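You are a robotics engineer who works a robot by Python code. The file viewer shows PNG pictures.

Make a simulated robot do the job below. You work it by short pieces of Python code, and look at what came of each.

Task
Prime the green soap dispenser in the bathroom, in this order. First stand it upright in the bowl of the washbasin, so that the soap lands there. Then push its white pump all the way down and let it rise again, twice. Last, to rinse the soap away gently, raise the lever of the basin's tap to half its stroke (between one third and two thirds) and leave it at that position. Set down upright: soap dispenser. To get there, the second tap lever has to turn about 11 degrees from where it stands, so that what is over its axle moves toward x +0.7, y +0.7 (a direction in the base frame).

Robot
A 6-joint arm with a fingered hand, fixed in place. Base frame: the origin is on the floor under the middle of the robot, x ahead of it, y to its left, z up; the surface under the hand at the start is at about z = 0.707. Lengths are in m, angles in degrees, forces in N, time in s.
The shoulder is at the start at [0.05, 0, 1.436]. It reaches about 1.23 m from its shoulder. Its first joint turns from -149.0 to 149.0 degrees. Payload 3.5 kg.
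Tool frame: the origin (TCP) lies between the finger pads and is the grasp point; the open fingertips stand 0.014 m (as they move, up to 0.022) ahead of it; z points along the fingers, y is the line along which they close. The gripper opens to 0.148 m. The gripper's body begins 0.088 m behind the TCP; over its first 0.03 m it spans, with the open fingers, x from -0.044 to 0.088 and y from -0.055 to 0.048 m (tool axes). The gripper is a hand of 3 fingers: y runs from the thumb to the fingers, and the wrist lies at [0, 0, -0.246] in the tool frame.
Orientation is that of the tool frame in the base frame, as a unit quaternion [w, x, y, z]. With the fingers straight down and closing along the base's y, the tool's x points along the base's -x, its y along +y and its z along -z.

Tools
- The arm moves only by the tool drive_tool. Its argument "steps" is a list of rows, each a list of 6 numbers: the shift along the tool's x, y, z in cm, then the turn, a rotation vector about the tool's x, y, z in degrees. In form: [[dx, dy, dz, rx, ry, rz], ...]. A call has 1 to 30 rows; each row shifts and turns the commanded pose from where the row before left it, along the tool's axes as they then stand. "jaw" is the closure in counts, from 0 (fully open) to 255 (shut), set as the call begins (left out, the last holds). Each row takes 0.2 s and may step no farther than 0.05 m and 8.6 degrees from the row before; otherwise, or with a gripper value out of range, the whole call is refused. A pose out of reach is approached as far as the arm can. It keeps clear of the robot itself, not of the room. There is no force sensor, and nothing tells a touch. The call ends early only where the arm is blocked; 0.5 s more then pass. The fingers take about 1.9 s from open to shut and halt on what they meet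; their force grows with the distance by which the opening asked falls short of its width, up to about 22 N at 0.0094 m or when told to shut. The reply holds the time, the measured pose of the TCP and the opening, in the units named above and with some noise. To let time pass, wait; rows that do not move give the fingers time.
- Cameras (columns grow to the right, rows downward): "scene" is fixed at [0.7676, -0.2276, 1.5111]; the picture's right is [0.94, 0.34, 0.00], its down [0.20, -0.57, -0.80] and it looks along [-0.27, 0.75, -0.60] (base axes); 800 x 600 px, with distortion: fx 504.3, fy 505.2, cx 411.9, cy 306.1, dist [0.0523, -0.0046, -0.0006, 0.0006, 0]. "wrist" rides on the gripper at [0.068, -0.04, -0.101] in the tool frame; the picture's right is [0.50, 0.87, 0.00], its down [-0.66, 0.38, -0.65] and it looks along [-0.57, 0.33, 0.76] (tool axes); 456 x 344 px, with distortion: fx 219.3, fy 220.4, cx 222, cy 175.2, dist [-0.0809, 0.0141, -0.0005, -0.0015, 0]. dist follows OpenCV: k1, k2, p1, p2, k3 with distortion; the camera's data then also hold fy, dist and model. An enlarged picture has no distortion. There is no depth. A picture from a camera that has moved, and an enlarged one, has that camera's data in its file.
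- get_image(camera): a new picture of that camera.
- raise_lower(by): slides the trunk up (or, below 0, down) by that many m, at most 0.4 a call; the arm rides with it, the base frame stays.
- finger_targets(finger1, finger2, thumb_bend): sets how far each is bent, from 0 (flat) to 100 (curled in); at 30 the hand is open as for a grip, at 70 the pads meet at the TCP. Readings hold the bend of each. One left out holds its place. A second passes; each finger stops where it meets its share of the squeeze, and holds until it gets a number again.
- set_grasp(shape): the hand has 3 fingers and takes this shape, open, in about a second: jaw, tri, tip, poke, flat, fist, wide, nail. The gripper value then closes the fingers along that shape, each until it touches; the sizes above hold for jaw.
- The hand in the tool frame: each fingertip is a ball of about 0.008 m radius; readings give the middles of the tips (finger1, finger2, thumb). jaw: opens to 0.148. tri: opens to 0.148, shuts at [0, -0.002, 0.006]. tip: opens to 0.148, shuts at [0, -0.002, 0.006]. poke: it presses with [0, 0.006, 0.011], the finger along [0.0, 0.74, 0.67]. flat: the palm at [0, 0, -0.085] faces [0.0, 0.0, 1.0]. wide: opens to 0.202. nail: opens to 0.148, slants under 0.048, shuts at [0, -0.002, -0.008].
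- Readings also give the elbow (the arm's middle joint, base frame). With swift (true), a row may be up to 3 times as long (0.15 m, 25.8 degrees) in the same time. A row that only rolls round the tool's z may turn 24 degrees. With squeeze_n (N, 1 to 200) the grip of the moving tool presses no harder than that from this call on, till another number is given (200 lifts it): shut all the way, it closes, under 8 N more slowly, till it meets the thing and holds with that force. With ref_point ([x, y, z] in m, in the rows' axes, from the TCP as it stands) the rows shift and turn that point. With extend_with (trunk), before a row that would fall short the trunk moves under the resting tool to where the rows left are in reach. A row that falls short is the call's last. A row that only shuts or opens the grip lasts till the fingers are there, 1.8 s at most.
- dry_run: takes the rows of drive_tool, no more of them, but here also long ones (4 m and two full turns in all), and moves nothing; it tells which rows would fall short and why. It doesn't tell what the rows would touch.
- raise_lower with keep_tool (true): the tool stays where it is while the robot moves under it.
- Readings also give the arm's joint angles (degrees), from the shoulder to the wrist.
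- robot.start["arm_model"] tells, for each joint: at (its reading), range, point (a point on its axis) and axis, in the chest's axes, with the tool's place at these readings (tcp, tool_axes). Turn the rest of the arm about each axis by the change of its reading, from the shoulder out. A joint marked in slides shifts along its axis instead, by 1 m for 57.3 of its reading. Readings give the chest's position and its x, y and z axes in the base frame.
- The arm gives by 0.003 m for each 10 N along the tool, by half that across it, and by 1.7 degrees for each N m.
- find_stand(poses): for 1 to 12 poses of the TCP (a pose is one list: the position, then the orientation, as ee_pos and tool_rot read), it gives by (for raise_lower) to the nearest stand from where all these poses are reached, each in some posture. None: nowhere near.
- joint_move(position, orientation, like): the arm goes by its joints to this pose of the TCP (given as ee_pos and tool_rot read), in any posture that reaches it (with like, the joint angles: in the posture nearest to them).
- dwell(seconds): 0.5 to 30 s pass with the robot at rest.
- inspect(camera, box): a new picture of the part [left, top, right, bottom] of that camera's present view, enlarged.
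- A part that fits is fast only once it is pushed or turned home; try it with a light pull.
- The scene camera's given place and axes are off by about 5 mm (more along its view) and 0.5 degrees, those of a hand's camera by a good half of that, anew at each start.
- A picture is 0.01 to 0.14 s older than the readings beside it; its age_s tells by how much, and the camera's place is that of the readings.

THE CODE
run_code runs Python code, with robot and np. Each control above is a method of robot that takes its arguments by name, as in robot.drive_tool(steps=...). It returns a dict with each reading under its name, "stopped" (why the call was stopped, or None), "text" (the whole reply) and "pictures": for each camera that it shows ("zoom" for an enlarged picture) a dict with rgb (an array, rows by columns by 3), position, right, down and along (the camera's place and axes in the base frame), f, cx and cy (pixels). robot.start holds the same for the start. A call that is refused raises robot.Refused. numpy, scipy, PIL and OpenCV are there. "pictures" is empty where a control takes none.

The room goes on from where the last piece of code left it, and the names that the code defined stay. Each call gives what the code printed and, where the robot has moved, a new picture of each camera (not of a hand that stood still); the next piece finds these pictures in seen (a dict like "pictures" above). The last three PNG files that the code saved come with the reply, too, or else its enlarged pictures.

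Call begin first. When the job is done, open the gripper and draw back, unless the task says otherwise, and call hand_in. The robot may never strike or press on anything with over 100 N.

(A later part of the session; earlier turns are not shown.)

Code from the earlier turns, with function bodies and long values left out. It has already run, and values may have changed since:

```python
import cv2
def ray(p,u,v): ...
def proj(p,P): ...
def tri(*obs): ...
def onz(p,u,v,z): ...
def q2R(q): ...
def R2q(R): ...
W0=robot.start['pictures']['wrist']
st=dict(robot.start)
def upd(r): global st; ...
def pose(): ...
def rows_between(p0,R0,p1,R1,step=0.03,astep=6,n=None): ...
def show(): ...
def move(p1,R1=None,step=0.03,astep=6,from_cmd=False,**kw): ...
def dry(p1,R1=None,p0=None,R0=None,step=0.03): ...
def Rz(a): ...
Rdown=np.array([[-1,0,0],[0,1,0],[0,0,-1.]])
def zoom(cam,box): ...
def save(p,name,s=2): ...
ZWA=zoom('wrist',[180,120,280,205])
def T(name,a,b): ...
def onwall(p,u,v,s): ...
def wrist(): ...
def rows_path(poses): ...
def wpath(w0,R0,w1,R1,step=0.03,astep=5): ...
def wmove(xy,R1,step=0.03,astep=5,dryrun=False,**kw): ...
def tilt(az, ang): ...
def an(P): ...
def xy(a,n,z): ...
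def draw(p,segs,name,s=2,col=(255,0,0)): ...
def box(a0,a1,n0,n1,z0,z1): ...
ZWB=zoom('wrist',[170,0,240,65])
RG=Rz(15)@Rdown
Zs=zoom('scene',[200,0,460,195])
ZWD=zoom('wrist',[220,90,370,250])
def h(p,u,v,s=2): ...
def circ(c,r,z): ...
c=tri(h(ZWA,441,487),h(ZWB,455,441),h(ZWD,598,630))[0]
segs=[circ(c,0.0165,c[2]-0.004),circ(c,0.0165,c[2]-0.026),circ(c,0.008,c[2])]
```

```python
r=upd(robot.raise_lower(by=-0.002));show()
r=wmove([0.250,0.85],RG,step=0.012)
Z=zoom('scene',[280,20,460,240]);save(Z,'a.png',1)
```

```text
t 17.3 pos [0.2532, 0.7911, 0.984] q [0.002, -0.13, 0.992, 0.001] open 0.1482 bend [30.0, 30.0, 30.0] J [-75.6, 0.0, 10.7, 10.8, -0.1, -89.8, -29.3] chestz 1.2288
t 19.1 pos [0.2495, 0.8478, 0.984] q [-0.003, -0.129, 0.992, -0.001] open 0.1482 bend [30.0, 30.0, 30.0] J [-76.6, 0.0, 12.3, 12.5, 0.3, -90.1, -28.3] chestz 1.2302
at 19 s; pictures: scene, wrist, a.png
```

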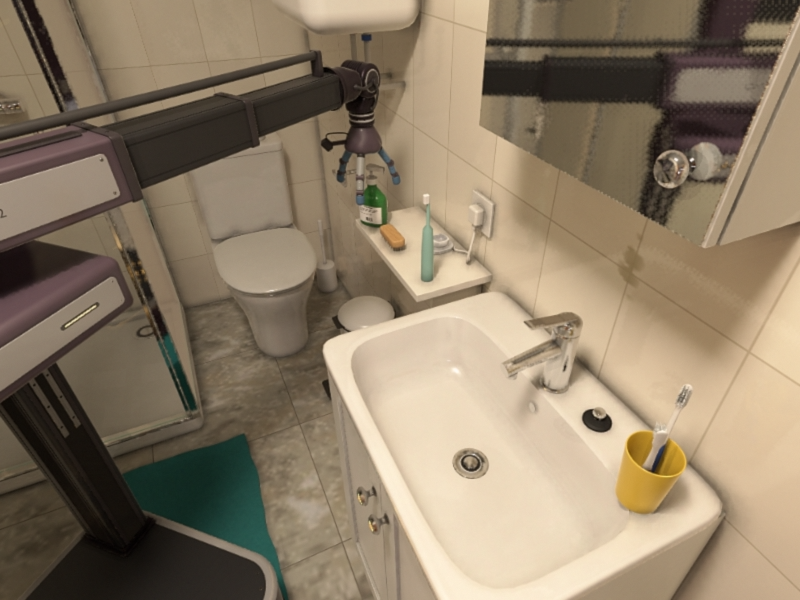

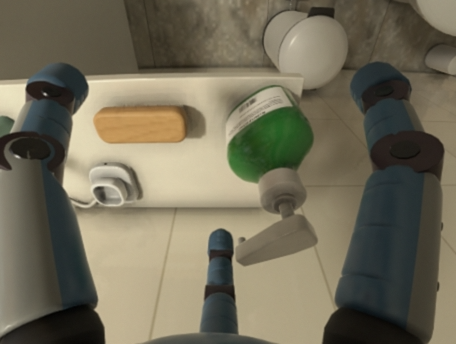

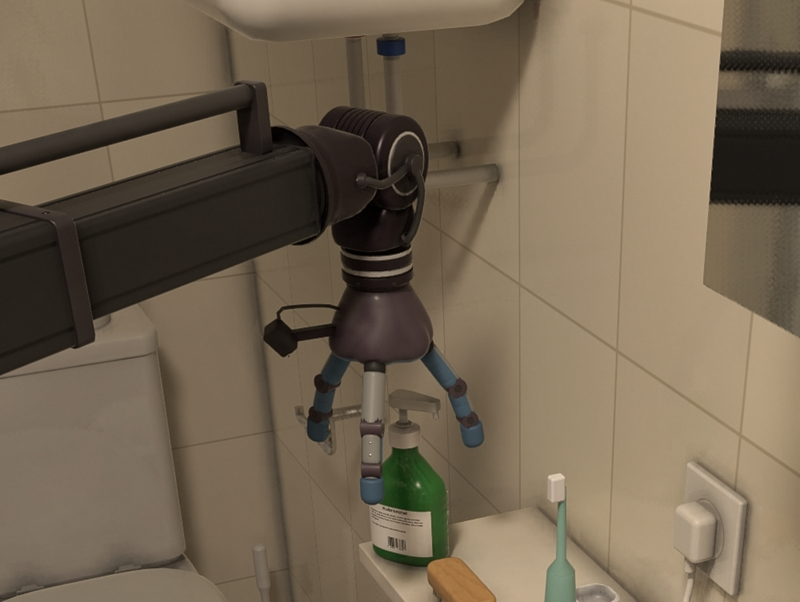

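```python
ZWE=zoom('wrist',[210,140,350,275])
r=wmove([0.2435,0.902],RG,step=0.01)
ZWF=zoom('wrist',[150,90,310,250])
segs=[circ(c,0.016,0.984),circ(c,0.016,0.967),circ(c,0.008,c[2])]
p,R=pose()
tips=[[p+R@np.array(t)] for t in st['fingertips']]
draw(ZWE,segs,'a.png');draw(ZWF,segs+[[p]]+tips,'b.png')
Z=zoom('scene',[300,90,450,240]);draw(Z,segs+tips,'c.png',1)
```

```text
t 20.8 pos [0.2432, 0.9035, 0.9842] q [0.001, -0.134, 0.991, 0.0] open 0.1482 bend [30.0, 30.0, 30.0] J [-77.9, 0.0, 13.8, 13.9, -0.1, -89.9, -27.4] chestz 1.2302
at 21 s; pictures: scene, wrist, a.png, b.png, c.png
```

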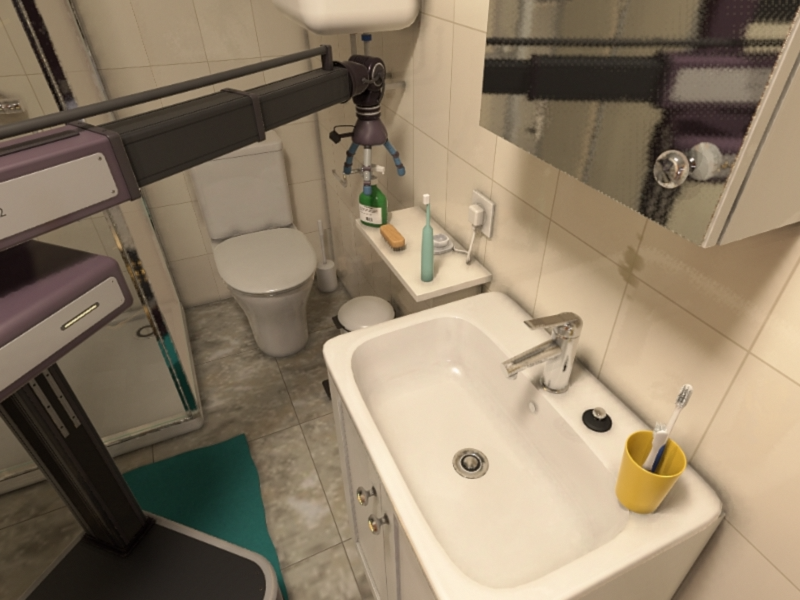

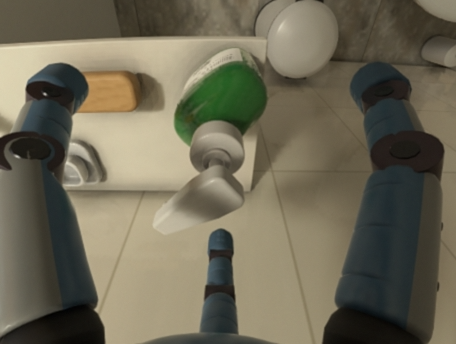

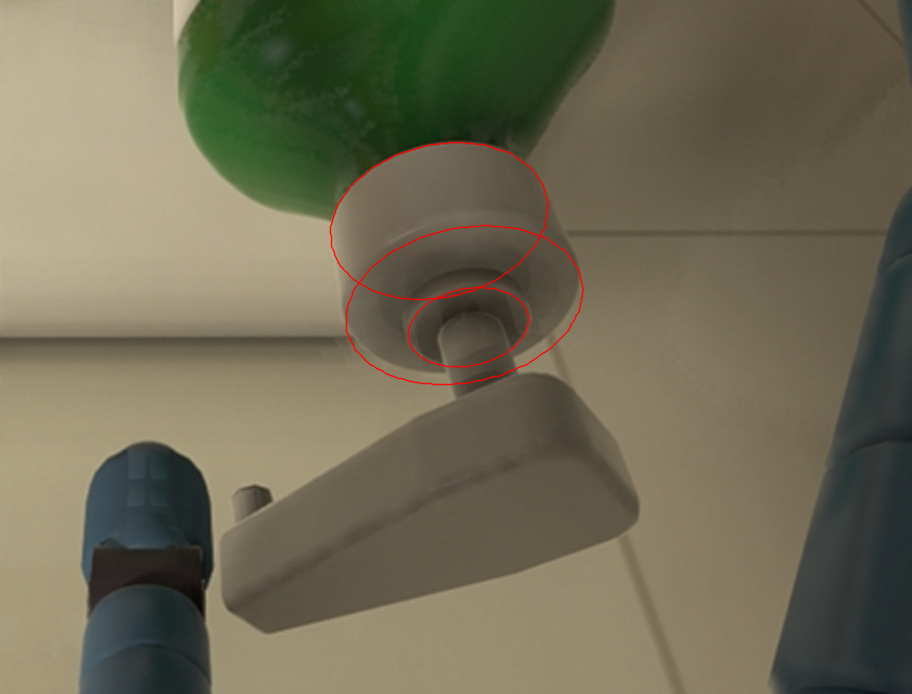

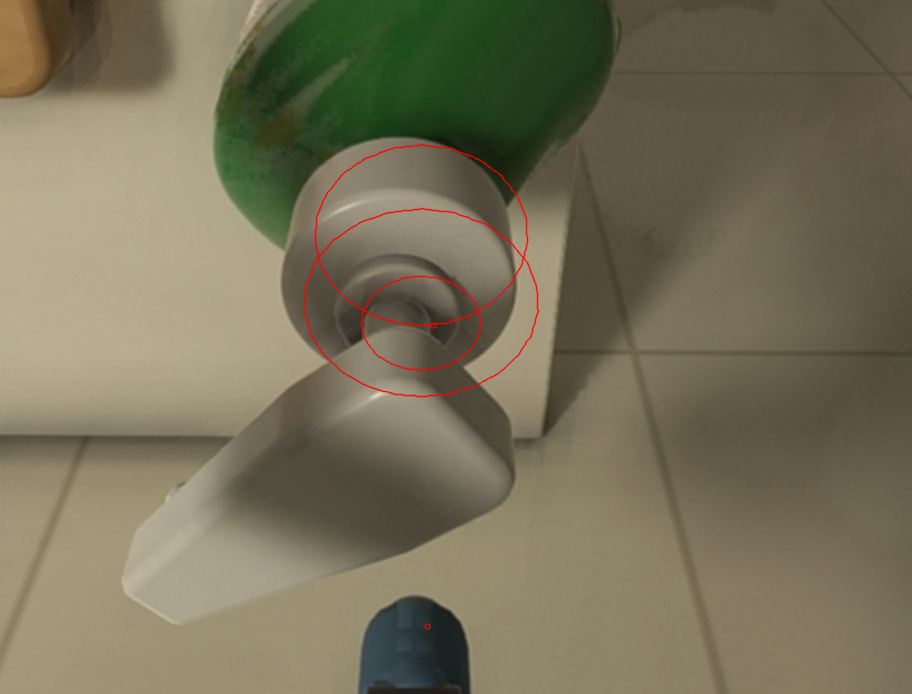

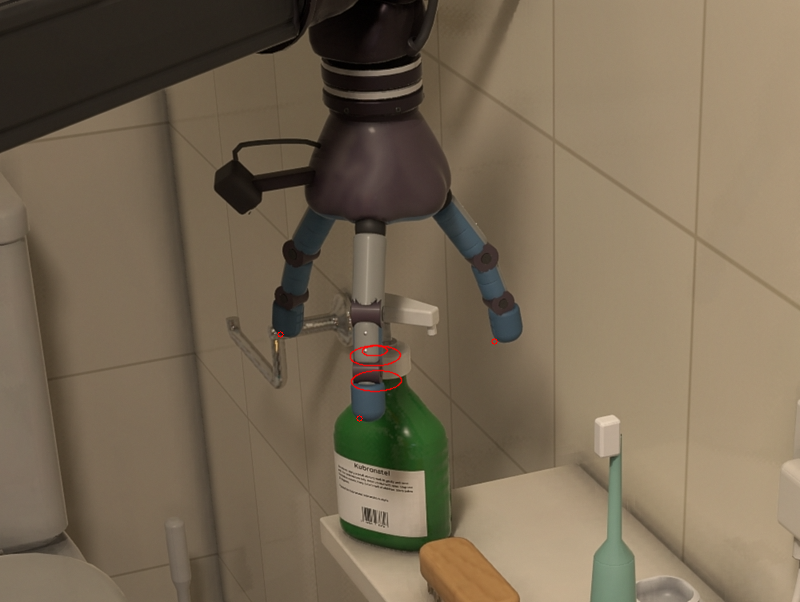

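```python
def grip(j,**kw):
    r=upd(robot.drive_tool(steps=[[0]*6],jaw=j,**kw));show();print(st['fingertips']);return r
r=grip(155)
ZWG=zoom('wrist',[120,60,320,260])
p,R=pose()
def ball(P,cam,r=0.008):
    t=np.linspace(0,2*np.pi,25);d=P-cam['position'];d/=np.linalg.norm(d);e1=np.cross(d,cam['right']);e1/=np.linalg.norm(e1);e2=np.cross(d,e1)
    return P+r*(np.outer(np.cos(t),e1)+np.outer(np.sin(t),e2))
def tipsegs(cam):
    p,R=pose();return [ball(p+R@np.array(t),cam) for t in st['fingertips']]
draw(ZWG,tipsegs(ZWG)+[[p],[p+R[:,2]*0.011]],'b.png')
Z=zoom('scene',[330,140,420,220]);draw(Z,tipsegs(Z),'c.png',1)
```

```text
t 23.3 pos [0.2434, 0.9033, 0.9842] q [0.001, -0.134, 0.991, 0.0] open 0.058 bend [54.0, 54.0, 54.0] J [-77.9, 0.0, 13.8, 13.9, -0.1, -90.0, -27.4] chestz 1.2302
[[0.0319, 0.0177, 0.0067], [-0.0315, 0.0188, 0.0059], [0.0, -0.0385, 0.0058]]
at 23 s; pictures: scene, wrist, b.png, c.png
```

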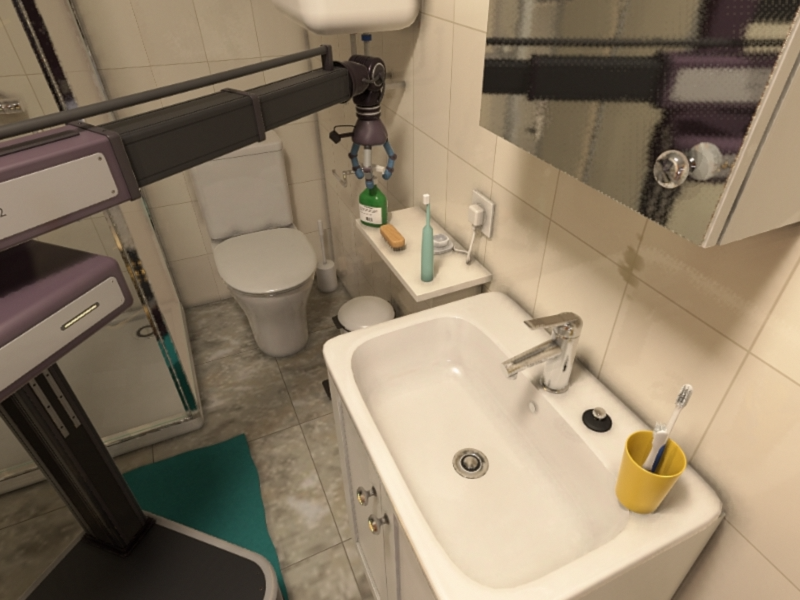

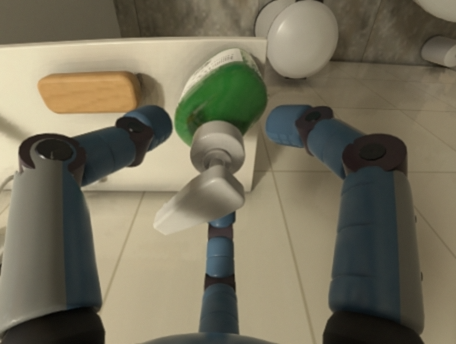

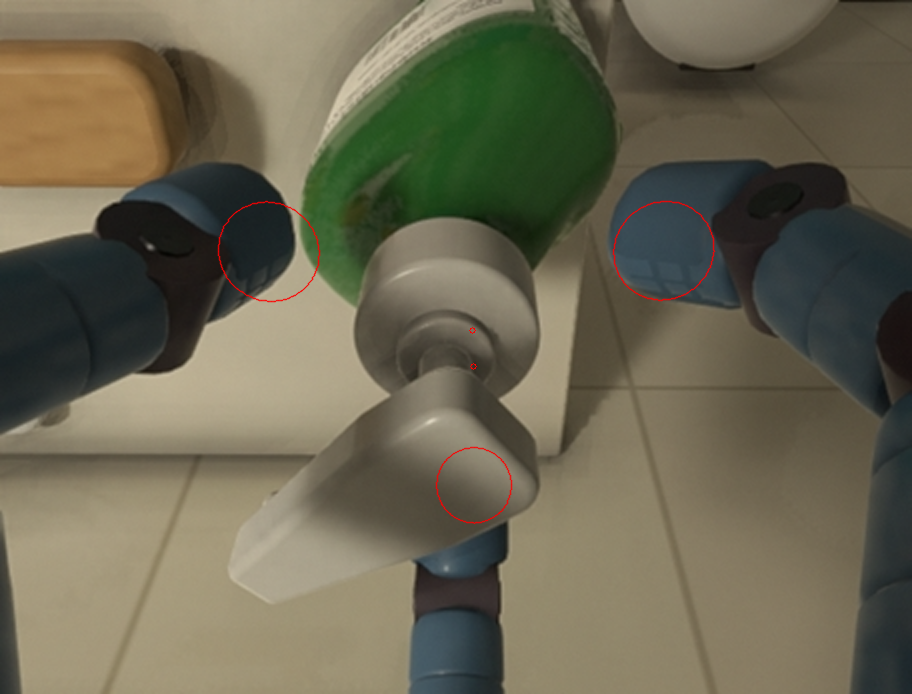

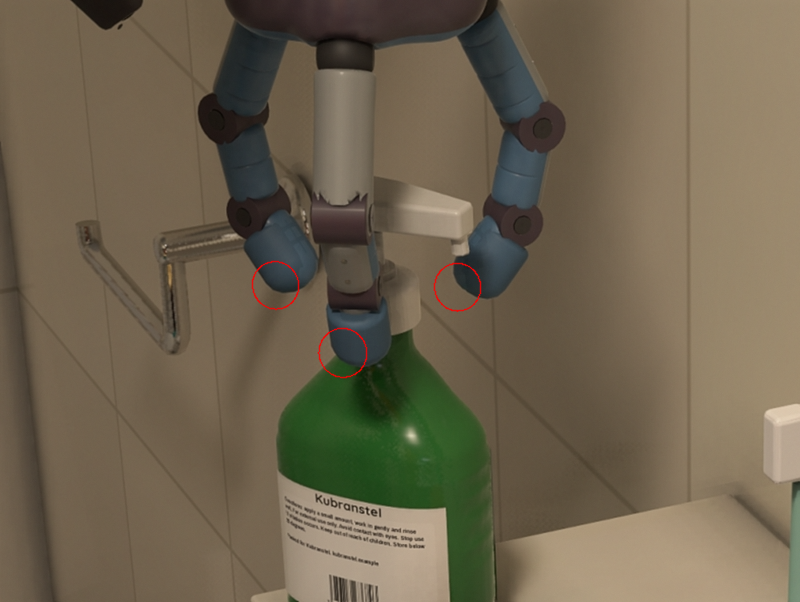

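```python
def shift(d,n=1,**kw):
    p,R=pose();v=R.T@np.array(d,float)*100/n
    r=upd(robot.drive_tool(steps=[[float(v[0]),float(v[1]),float(v[2]),0,0,0]]*n,**kw));show();return r
r=shift([-0.0007,-0.003,0])
r=upd(robot.raise_lower(by=-0.004));show()
r=grip(185)
Z1=zoom('wrist',[120,60,320,260]);draw(Z1,tipsegs(Z1),'b.png')
Z=zoom('scene',[330,140,420,220]);save(Z,'c.png',1)
```

```text
t 24.0 pos [0.2438, 0.901, 0.9836] q [0.001, -0.134, 0.991, 0.0] open 0.0579 bend [54.0, 54.0, 54.0] J [-77.9, 0.0, 13.7, 13.8, -0.1, -90.0, -27.4] chestz 1.2302
t 24.6 pos [0.243, 0.9003, 0.9799] q [0.001, -0.134, 0.991, 0.0] open 0.0579 bend [54.0, 54.0, 54.0] J [-77.9, 0.0, 13.7, 13.8, -0.1, -90.0, -27.4] chestz 1.2255
t 25.7 pos [0.243, 0.9002, 0.9799] q [0.001, -0.134, 0.991, 0.0] open 0.0403 bend [59.0, 60.0, 59.0] J [-77.9, 0.0, 13.7, 13.8, 0.0, -90.0, -27.4] chestz 1.2254
[[0.0238, 0.0138, 0.0058], [-0.025, 0.0127, 0.0055], [0.0001, -0.0269, 0.0061]]
at 26 s; pictures: scene, wrist, b.png, c.png
```

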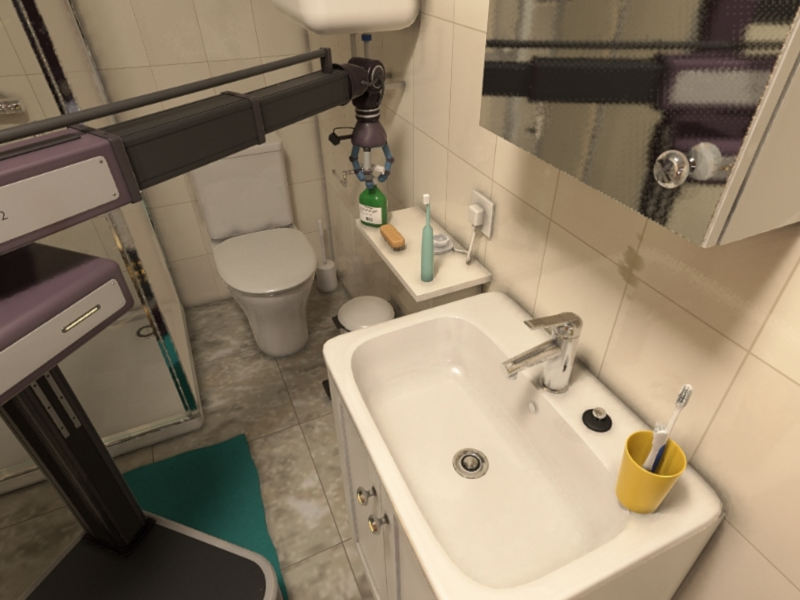

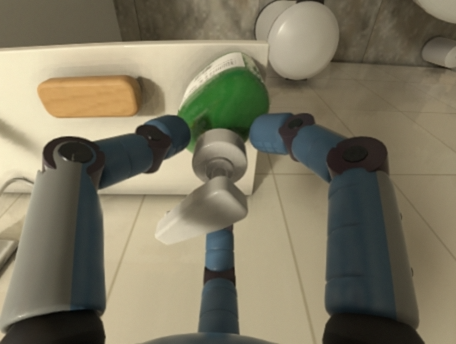

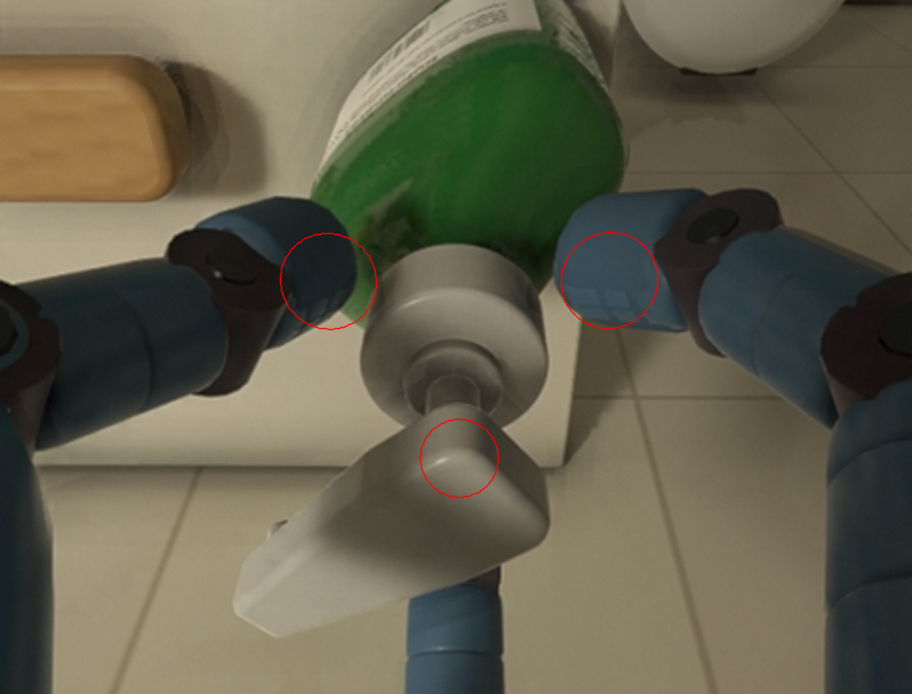

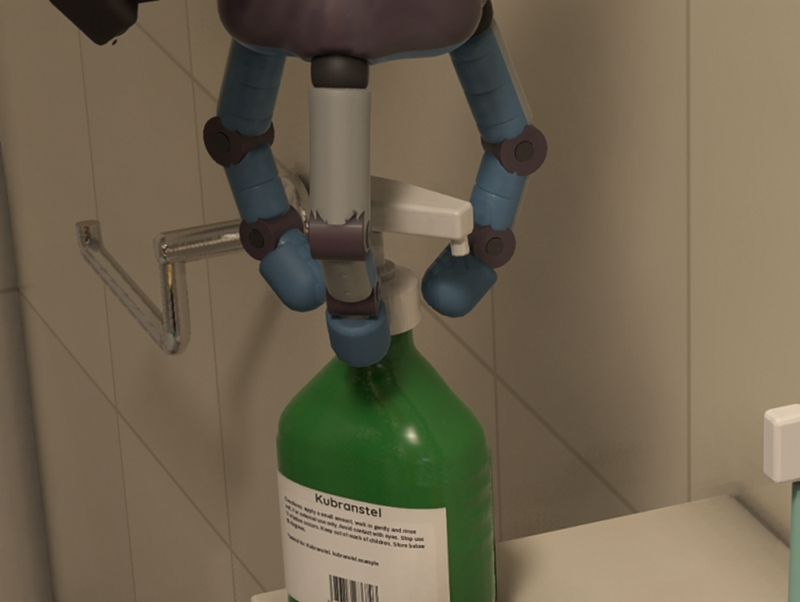

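```python
r=grip(255,squeeze_n=6)
r=grip(255,squeeze_n=20)
r=upd(robot.dwell(seconds=0.5));show();print(st['fingertips'])
ZG0=zoom('wrist',[120,60,320,260]);save(ZG0,'b.png')
Z=zoom('scene',[320,140,430,240]);save(Z,'c.png',1)
```

```text
t 27.0 pos [0.2431, 0.9002, 0.9799] q [0.001, -0.134, 0.991, 0.0] open 0.0276 bend [63.0, 62.0, 63.0] J [-77.9, 0.0, 13.7, 13.8, -0.1, -90.0, -27.4] chestz 1.2254
[[0.0183, 0.0101, 0.0062], [-0.0185, 0.0109, 0.0062], [-0.0003, -0.0208, 0.0055]]
t 27.5 pos [0.2431, 0.9004, 0.9797] q [0.001, -0.134, 0.991, 0.0] open 0.027 bend [64.0, 63.0, 63.0] J [-77.9, 0.0, 13.7, 13.8, -0.1, -90.0, -27.4] chestz 1.2254
[[0.0178, 0.0102, 0.0045], [-0.0173, 0.0096, 0.0052], [-0.0003, -0.0199, 0.0053]]
t 28.1 pos [0.2431, 0.9004, 0.9797] q [0.001, -0.134, 0.991, 0.0] open 0.027 bend [64.0, 63.0, 63.0] J [-77.9, 0.0, 13.7, 13.8, -0.1, -90.0, -27.4] chestz 1.2254
[[0.0178, 0.0102, 0.0045], [-0.0181, 0.0102, 0.0058], [-0.0003, -0.0199, 0.0053]]
at 28 s; pictures: scene, wrist, b.png, c.png
```

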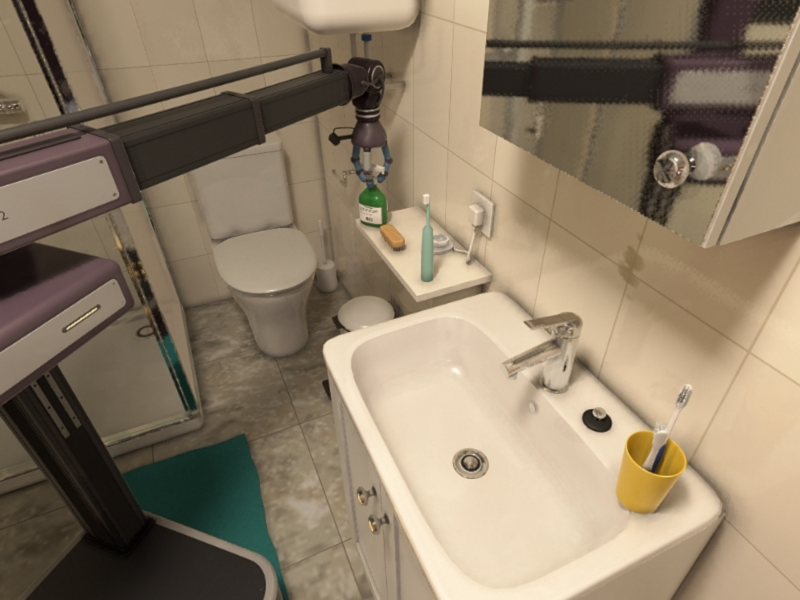

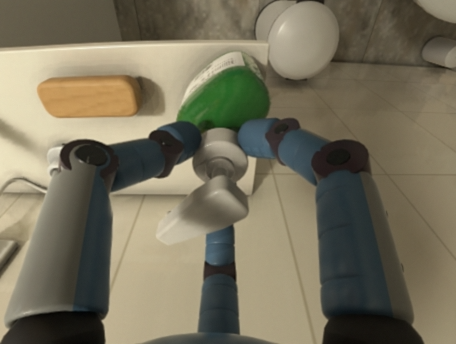

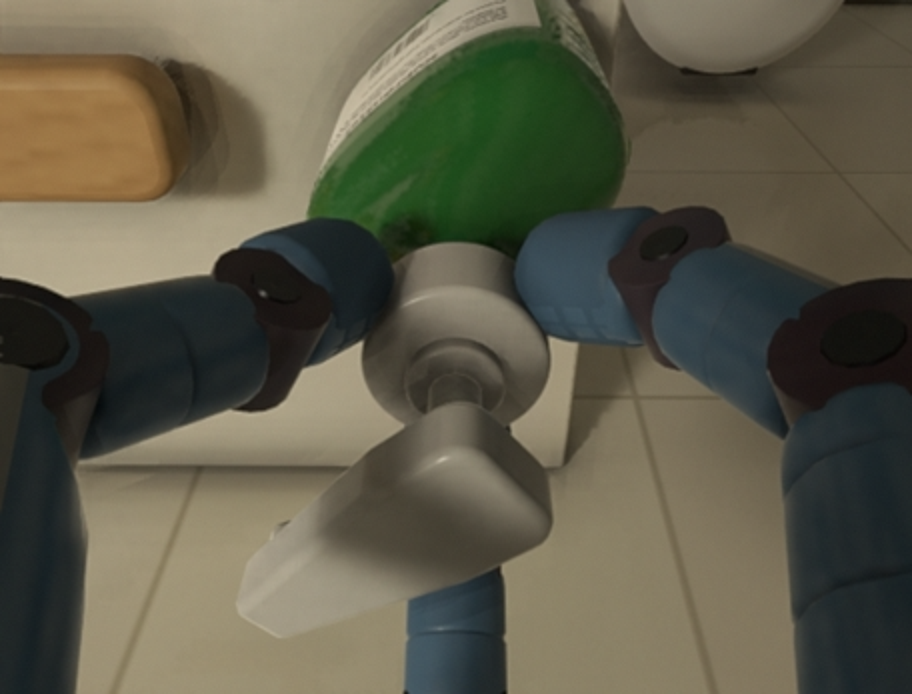

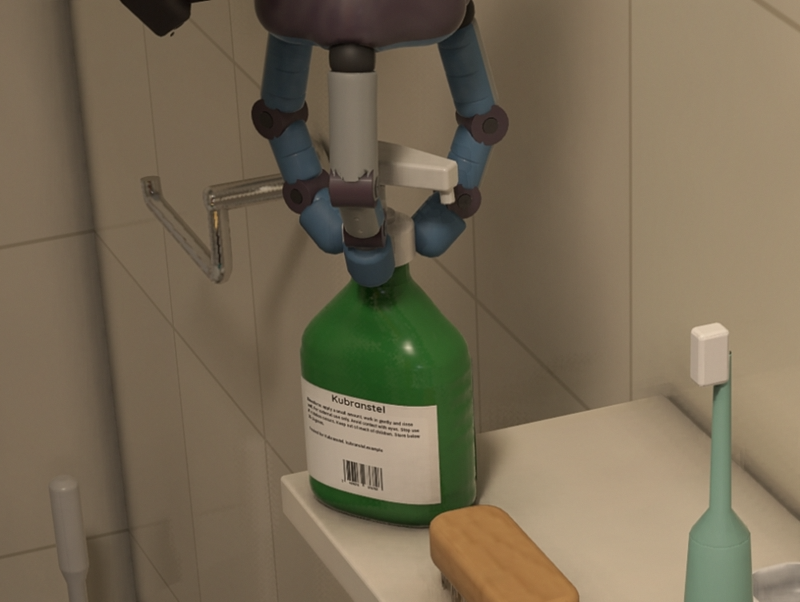

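```python
zgrasp=st['ee_pos'][2]
r=upd(robot.raise_lower(by=0.012));show()
r=upd(robot.dwell(seconds=1.0));show();print(st['fingertips'])
ZG1=zoom('wrist',[120,60,320,260]);save(ZG1,'b.png')
Z=zoom('scene',[320,140,430,240]);save(Z,'c.png',1)
```

```text
t 29.1 pos [0.243, 0.9006, 0.9934] q [0.001, -0.134, 0.991, 0.0] open 0.0271 bend [64.0, 63.0, 63.0] J [-77.9, 0.0, 13.7, 13.8, -0.1, -90.0, -27.4] chestz 1.2377
t 30.1 pos [0.243, 0.9007, 0.9933] q [0.001, -0.134, 0.991, 0.0] open 0.027 bend [64.0, 63.0, 63.0] J [-77.9, 0.0, 13.7, 13.8, -0.1, -90.0, -27.4] chestz 1.2377
[[0.0164, 0.0097, 0.005], [-0.0178, 0.0108, 0.0061], [0.0001, -0.0196, 0.0049]]
at 30 s; pictures: scene, wrist, b.png, c.png
```

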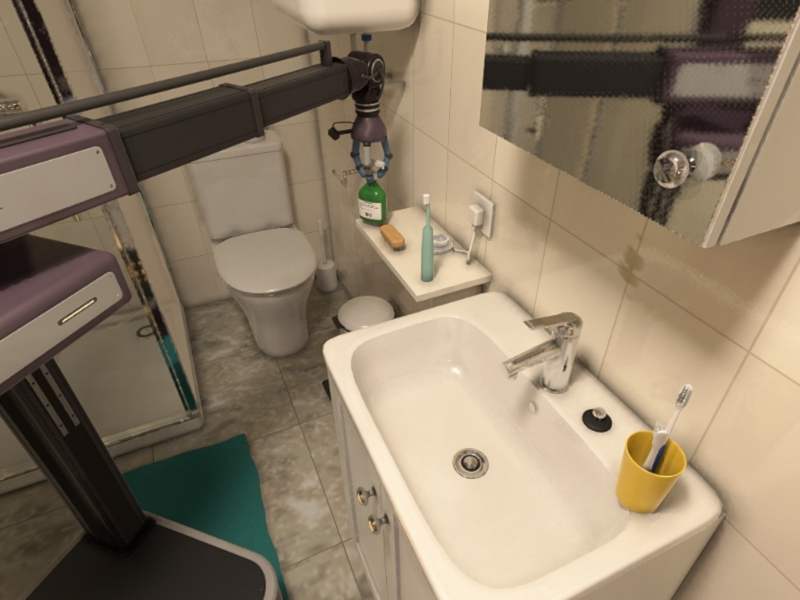

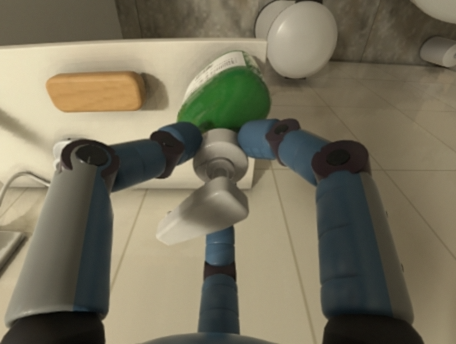

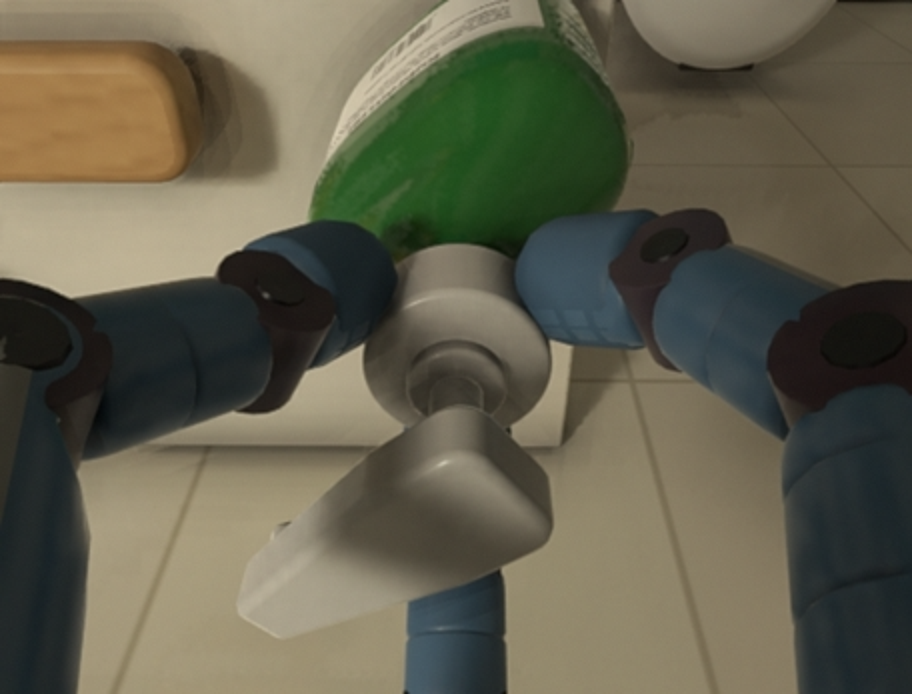

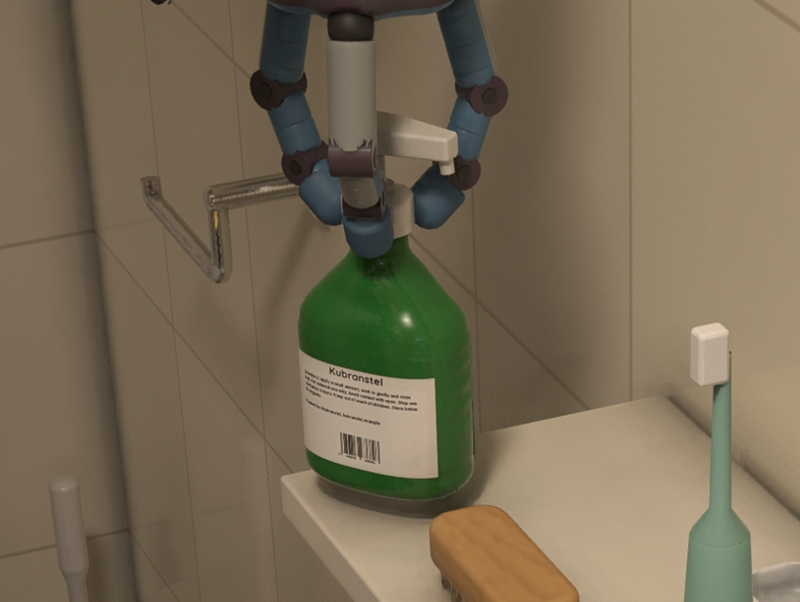

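```python
r=wmove([0.19,0.80],RG,step=0.012)
r=wmove([0.24,0.62],RG,step=0.018)
r=upd(robot.raise_lower(by=0.07));show()
ZG2=zoom('wrist',[120,60,320,260]);save(ZG2,'b.png')
```

```text
t 32.8 pos [0.1887, 0.7995, 0.9933] q [0.001, -0.128, 0.992, 0.0] open 0.0271 bend [64.0, 63.0, 63.0] J [-80.2, 0.0, 10.6, 10.7, -0.1, -89.9, -24.6] chestz 1.2379
t 36.6 pos [0.2412, 0.6193, 0.9916] q [0.001, -0.133, 0.991, 0.001] open 0.0265 bend [64.0, 63.0, 63.0] J [-72.8, 0.0, 5.9, 6.0, 0.0, -89.9, -32.4] chestz 1.2386
t 38.2 pos [0.2426, 0.6204, 1.0633] q [0.001, -0.133, 0.991, 0.001] open 0.0267 bend [64.0, 63.0, 63.0] J [-72.8, 0.0, 5.9, 6.0, 0.0, -89.9, -32.5] chestz 1.3092
at 38 s; pictures: scene, wrist, b.png
```

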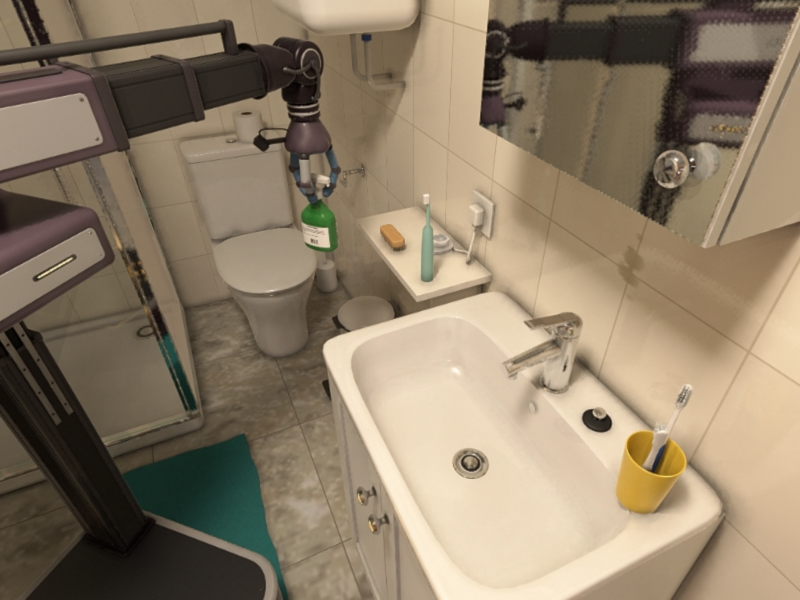

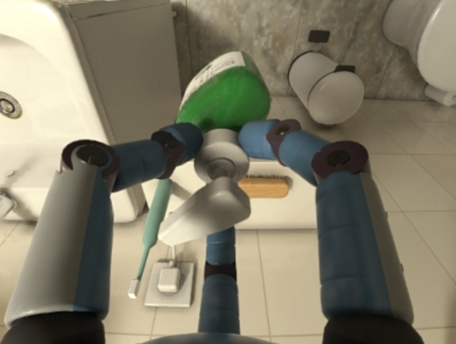

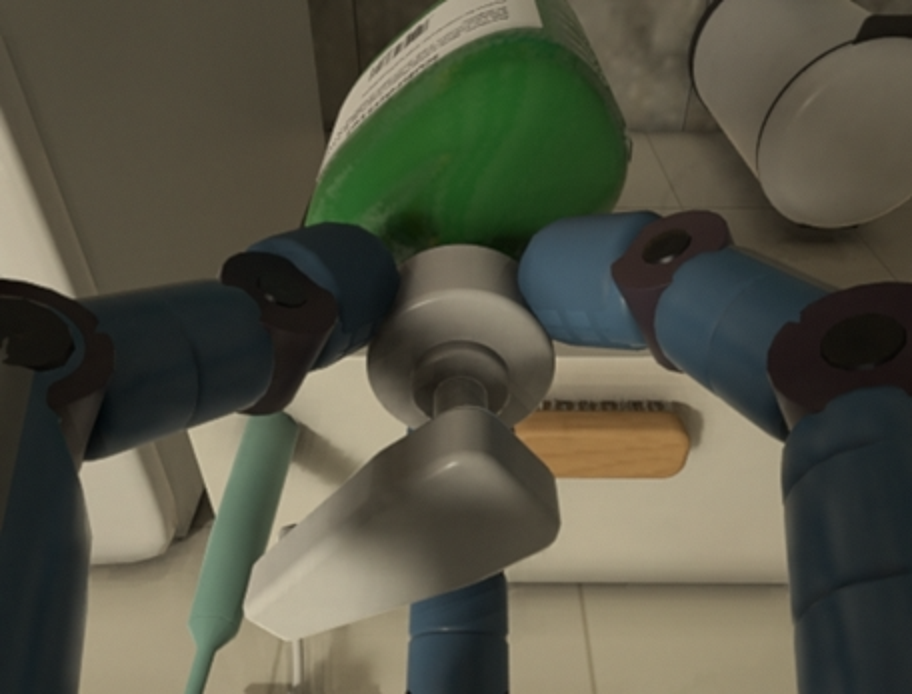

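```python
SC=seen['scene']
for uv in [(325,348),(490,292),(722,510),(352,365),(455,316),(625,535),(500,587)]:
    print(uv,an(onz(SC,*uv,0.85)))
print('drain',an([0.6702,0.3483,0.71]),an(onz(SC,452,463,0.71)),an(onz(SC,489,463,0.71)))
Z=zoom('scene',[320,290,660,600])
g=Z['rgb'].astype(float).mean(2);lo,hi=np.percentile(g[200:500,250:520],[2,99.5])
Ze=dict(Z);Ze['rgb']=np.repeat(np.clip((cv2.GaussianBlur(g,(0,0),1.5)-lo+10)/(hi-lo+15)*255,0,255).astype(np.uint8)[...,None],3,2)
def foot(a,n,z):
    t=np.linspace(0,2*np.pi,25);return np.array([xy(a+0.043*np.cos(x),n+0.027*np.sin(x),z) for x in t])
draw(Ze,[foot(0.135,0.71,0.707),[[0.5683,0.4087,0.707]]],'a.png',1)
g=W0['rgb'].astype(float).mean(2);lo,hi=np.percentile(g[10:130,100:300],[2,99.5])
We=dict(W0);We['rgb']=np.repeat(np.clip((cv2.GaussianBlur(g,(0,0),1)-lo+10)/(hi-lo+15)*255,0,255).astype(np.uint8)[...,None],3,2)
draw(We,[foot(0.135,0.71,0.707),[[0.5683,0.4087,0.707]]],'b.png',2)
```

```text
(325, 348) [-0.037   0.5422  0.85  ]
(490, 292) [-0.0601  0.9353  0.85  ]
(722, 510) [0.5221 0.9443 0.85  ]
(352, 365) [0.0306 0.5737 0.85  ]
(455, 316) [-0.0172  0.8215  0.85  ]
(625, 535) [0.495 0.796 0.85 ]
(500, 587) [0.4812 0.6071 0.85  ]
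drain [0.2276 0.7202 0.71  ] [0.214  0.6944 0.71  ] [0.2429 0.7567 0.71  ]
at 38 s; pictures: a.png, b.png
```

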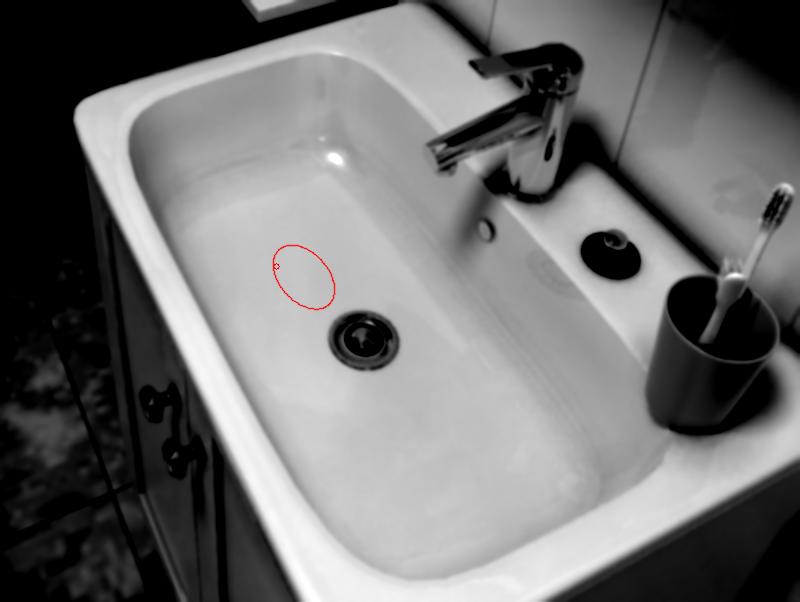

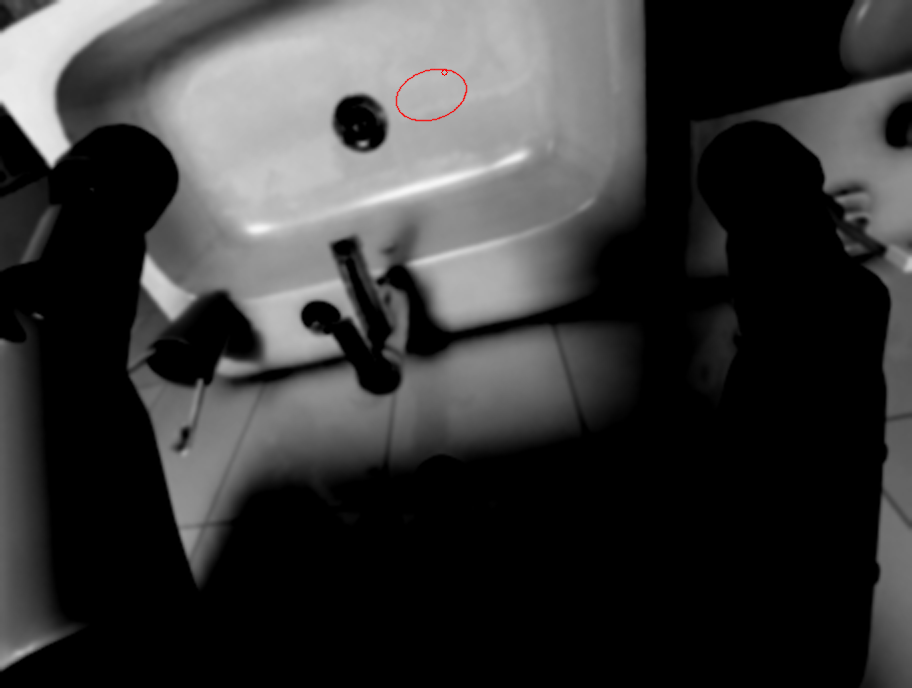

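```python
RP=Rz(-21)@Rdown
PB=xy(0.125,0.705,0)
wmove(PB[:2],RP,step=0.02,dryrun=True)
r=wmove(PB[:2],RP,step=0.018)
r=upd(robot.raise_lower(by=-0.10));show()
r=upd(robot.raise_lower(by=-0.10));show()
Z=zoom('scene',[360,280,560,480]);save(Z,'a.png',1)
```

```text
21 every row is in reach
fingertips at the last pose, as now bent (base frame): [[0.573, 0.425, 1.057], [0.606, 0.412, 1.056], [0.578, 0.391, 1.057]]
t 43.5 pos [0.5844, 0.4083, 1.0622] q [0.0, 0.183, 0.983, -0.002] open 0.0267 bend [64.0, 63.0, 63.0] J [-37.5, 0.0, 6.6, 6.7, -0.2, -90.1, -31.5] chestz 1.3093
t 45.4 pos [0.5853, 0.407, 0.9629] q [0.001, 0.182, 0.983, -0.001] open 0.0273 bend [64.0, 63.0, 63.0] J [-37.5, 0.0, 6.6, 6.7, -0.2, -90.0, -31.5] chestz 1.2076
t 47.3 pos [0.5857, 0.4089, 0.8643] q [0.001, 0.182, 0.983, -0.001] open 0.0273 bend [64.0, 63.0, 63.0] J [-37.4, 0.0, 6.6, 6.7, -0.2, -90.0, -31.5] chestz 1.1089
at 47 s; pictures: scene, wrist, a.png
```

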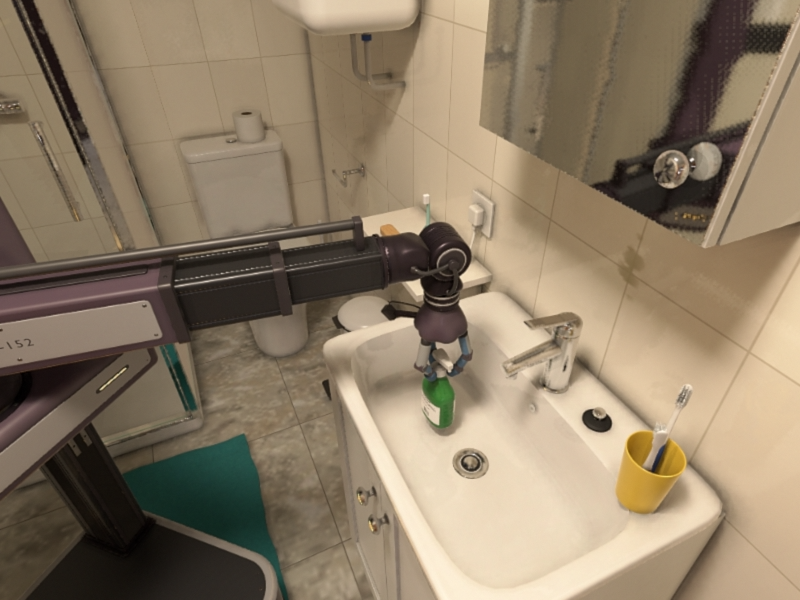

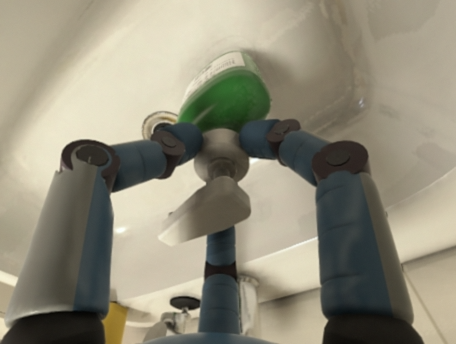

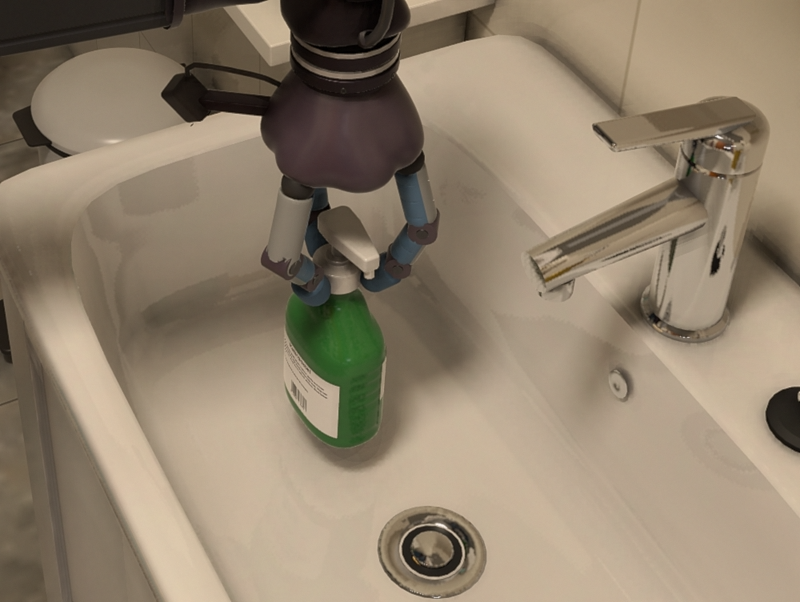

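```python
BOX=[385,320,495,440]
def gray(p): return cv2.cvtColor(p['rgb'],cv2.COLOR_RGB2GRAY).astype(np.float32)
def track(pa,pb,rect,m=60):
    x0,y0,x1,y1=rect;A=gray(pa)[y0:y1,x0:x1];B=gray(pb)
    X0,Y0=max(0,x0-m),max(0,y0-m)
    res=cv2.matchTemplate(B[Y0:y1+m,X0:x1+m],A,cv2.TM_CCOEFF_NORMED)
    _,mx,_,(i,j)=cv2.minMaxLoc(res)
    def sub(a,b,c): 
        d=a-2*b+c;return 0 if d==0 else 0.5*(a-c)/d
    di=sub(*res[j,i-1:i+2]) if 0<i<res.shape[1]-1 else 0
    dj=sub(*res[j-1:j+2,i]) if 0<j<res.shape[0]-1 else 0
    return round(float(X0+i+di-x0),2),round(float(Y0+j+dj-y0),2),round(mx,2)
r=upd(robot.raise_lower(by=-0.016));show()
Za=zoom('scene',BOX);Wa=zoom('wrist',[120,30,320,260]);save(Za,'a.png',1);save(Wa,'b.png')
print(Za['f'])
```

```text
t 48.5 pos [0.5856, 0.4083, 0.8479] q [0.001, 0.182, 0.983, -0.001] open 0.0273 bend [64.0, 63.0, 63.0] J [-37.4, 0.0, 6.6, 6.7, -0.2, -90.0, -31.5] chestz 1.0924
2541.4
at 48 s; pictures: scene, wrist, a.png, b.png
```

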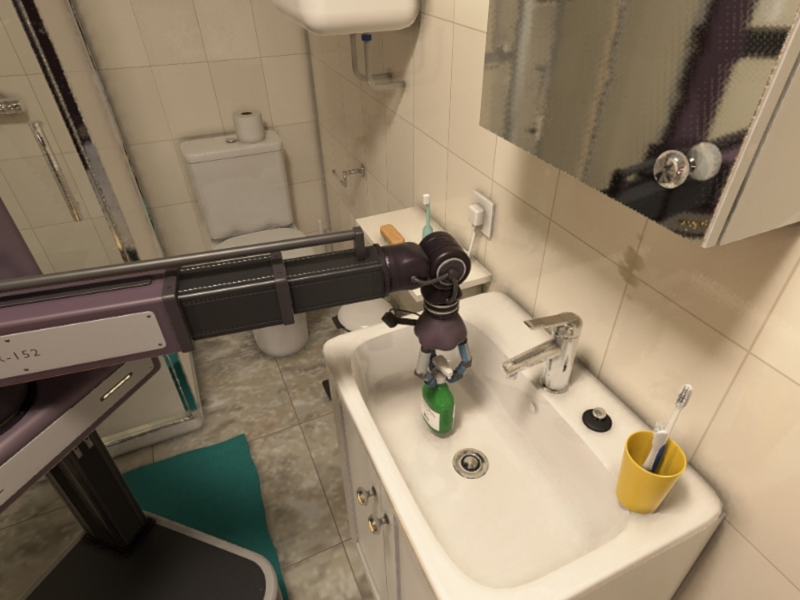

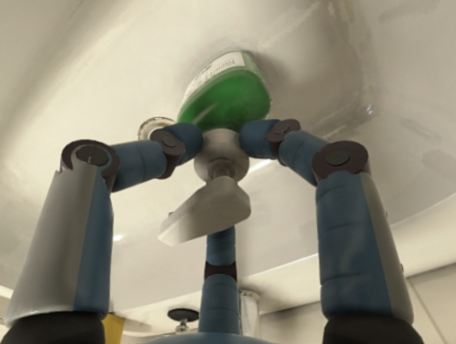

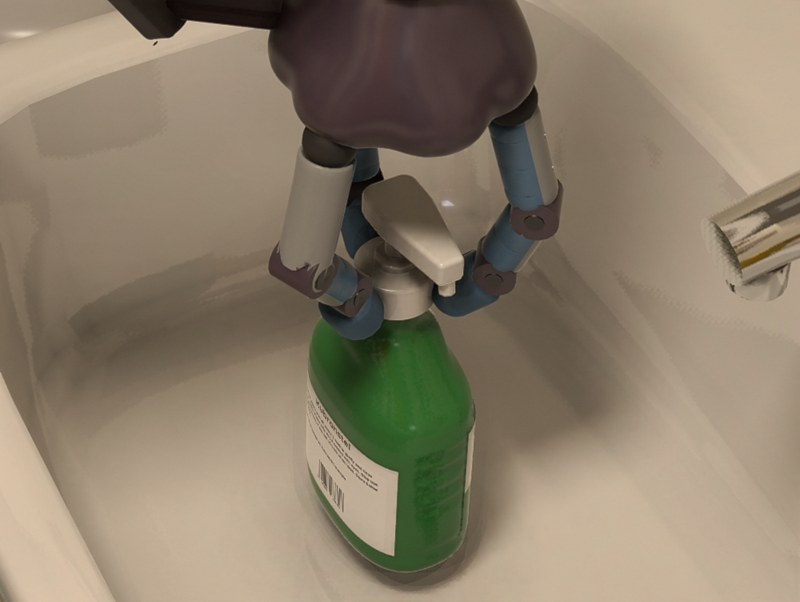

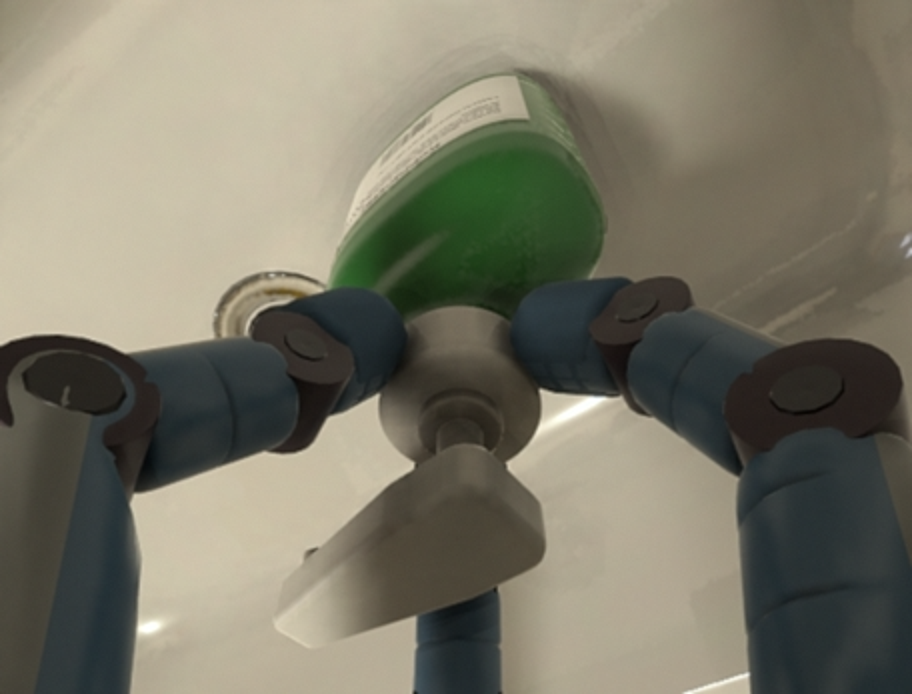

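```python
prev=0
for i in range(5):
    r=upd(robot.raise_lower(by=-0.003))
    Zb=zoom('scene',BOX);Wb=zoom('wrist',[120,30,320,260])
    tl=track(Za,Zb,(310,440,405,560));th=track(Za,Zb,(275,60,540,150))
    print(st['ee_pos'],st['chest position'][2],'label',tl,'hand',th,'wristhead',track(Wa,Wb,(140,230,275,320),20),st['opening'])
    if tl[1]-prev<2.5: break
    prev=tl[1]
save(Zb,'a.png',1);save(Wb,'b.png')
```

```text
[0.5849, 0.408, 0.8429] 1.0898 label (-0.11, 5.49, 0.98) hand (0.03, 7.14, 1.0) wristhead (-0.01, 0.02, 1.0) 0.0273
[0.5849, 0.4087, 0.8403] 1.0861 label (-1.17, 10.27, 0.98) hand (-1.67, 12.94, 0.99) wristhead (-0.03, -0.0, 1.0) 0.0273
[0.5853, 0.4084, 0.8371] 1.0828 label (0.05, 16.58, 0.97) hand (-0.95, 20.17, 0.99) wristhead (-0.04, 0.01, 1.0) 0.0273
[0.5851, 0.4097, 0.8338] 1.08 label (-0.29, 21.43, 0.97) hand (-0.89, 26.65, 0.98) wristhead (-0.05, 0.03, 1.0) 0.0273
[0.584, 0.4087, 0.8328] 1.0779 label (-2.22, 25.07, 0.96) hand (-3.7, 31.14, 0.98) wristhead (0.18, 0.0, 1.0) 0.0267
at 54 s; pictures: scene, wrist, a.png, b.png
```

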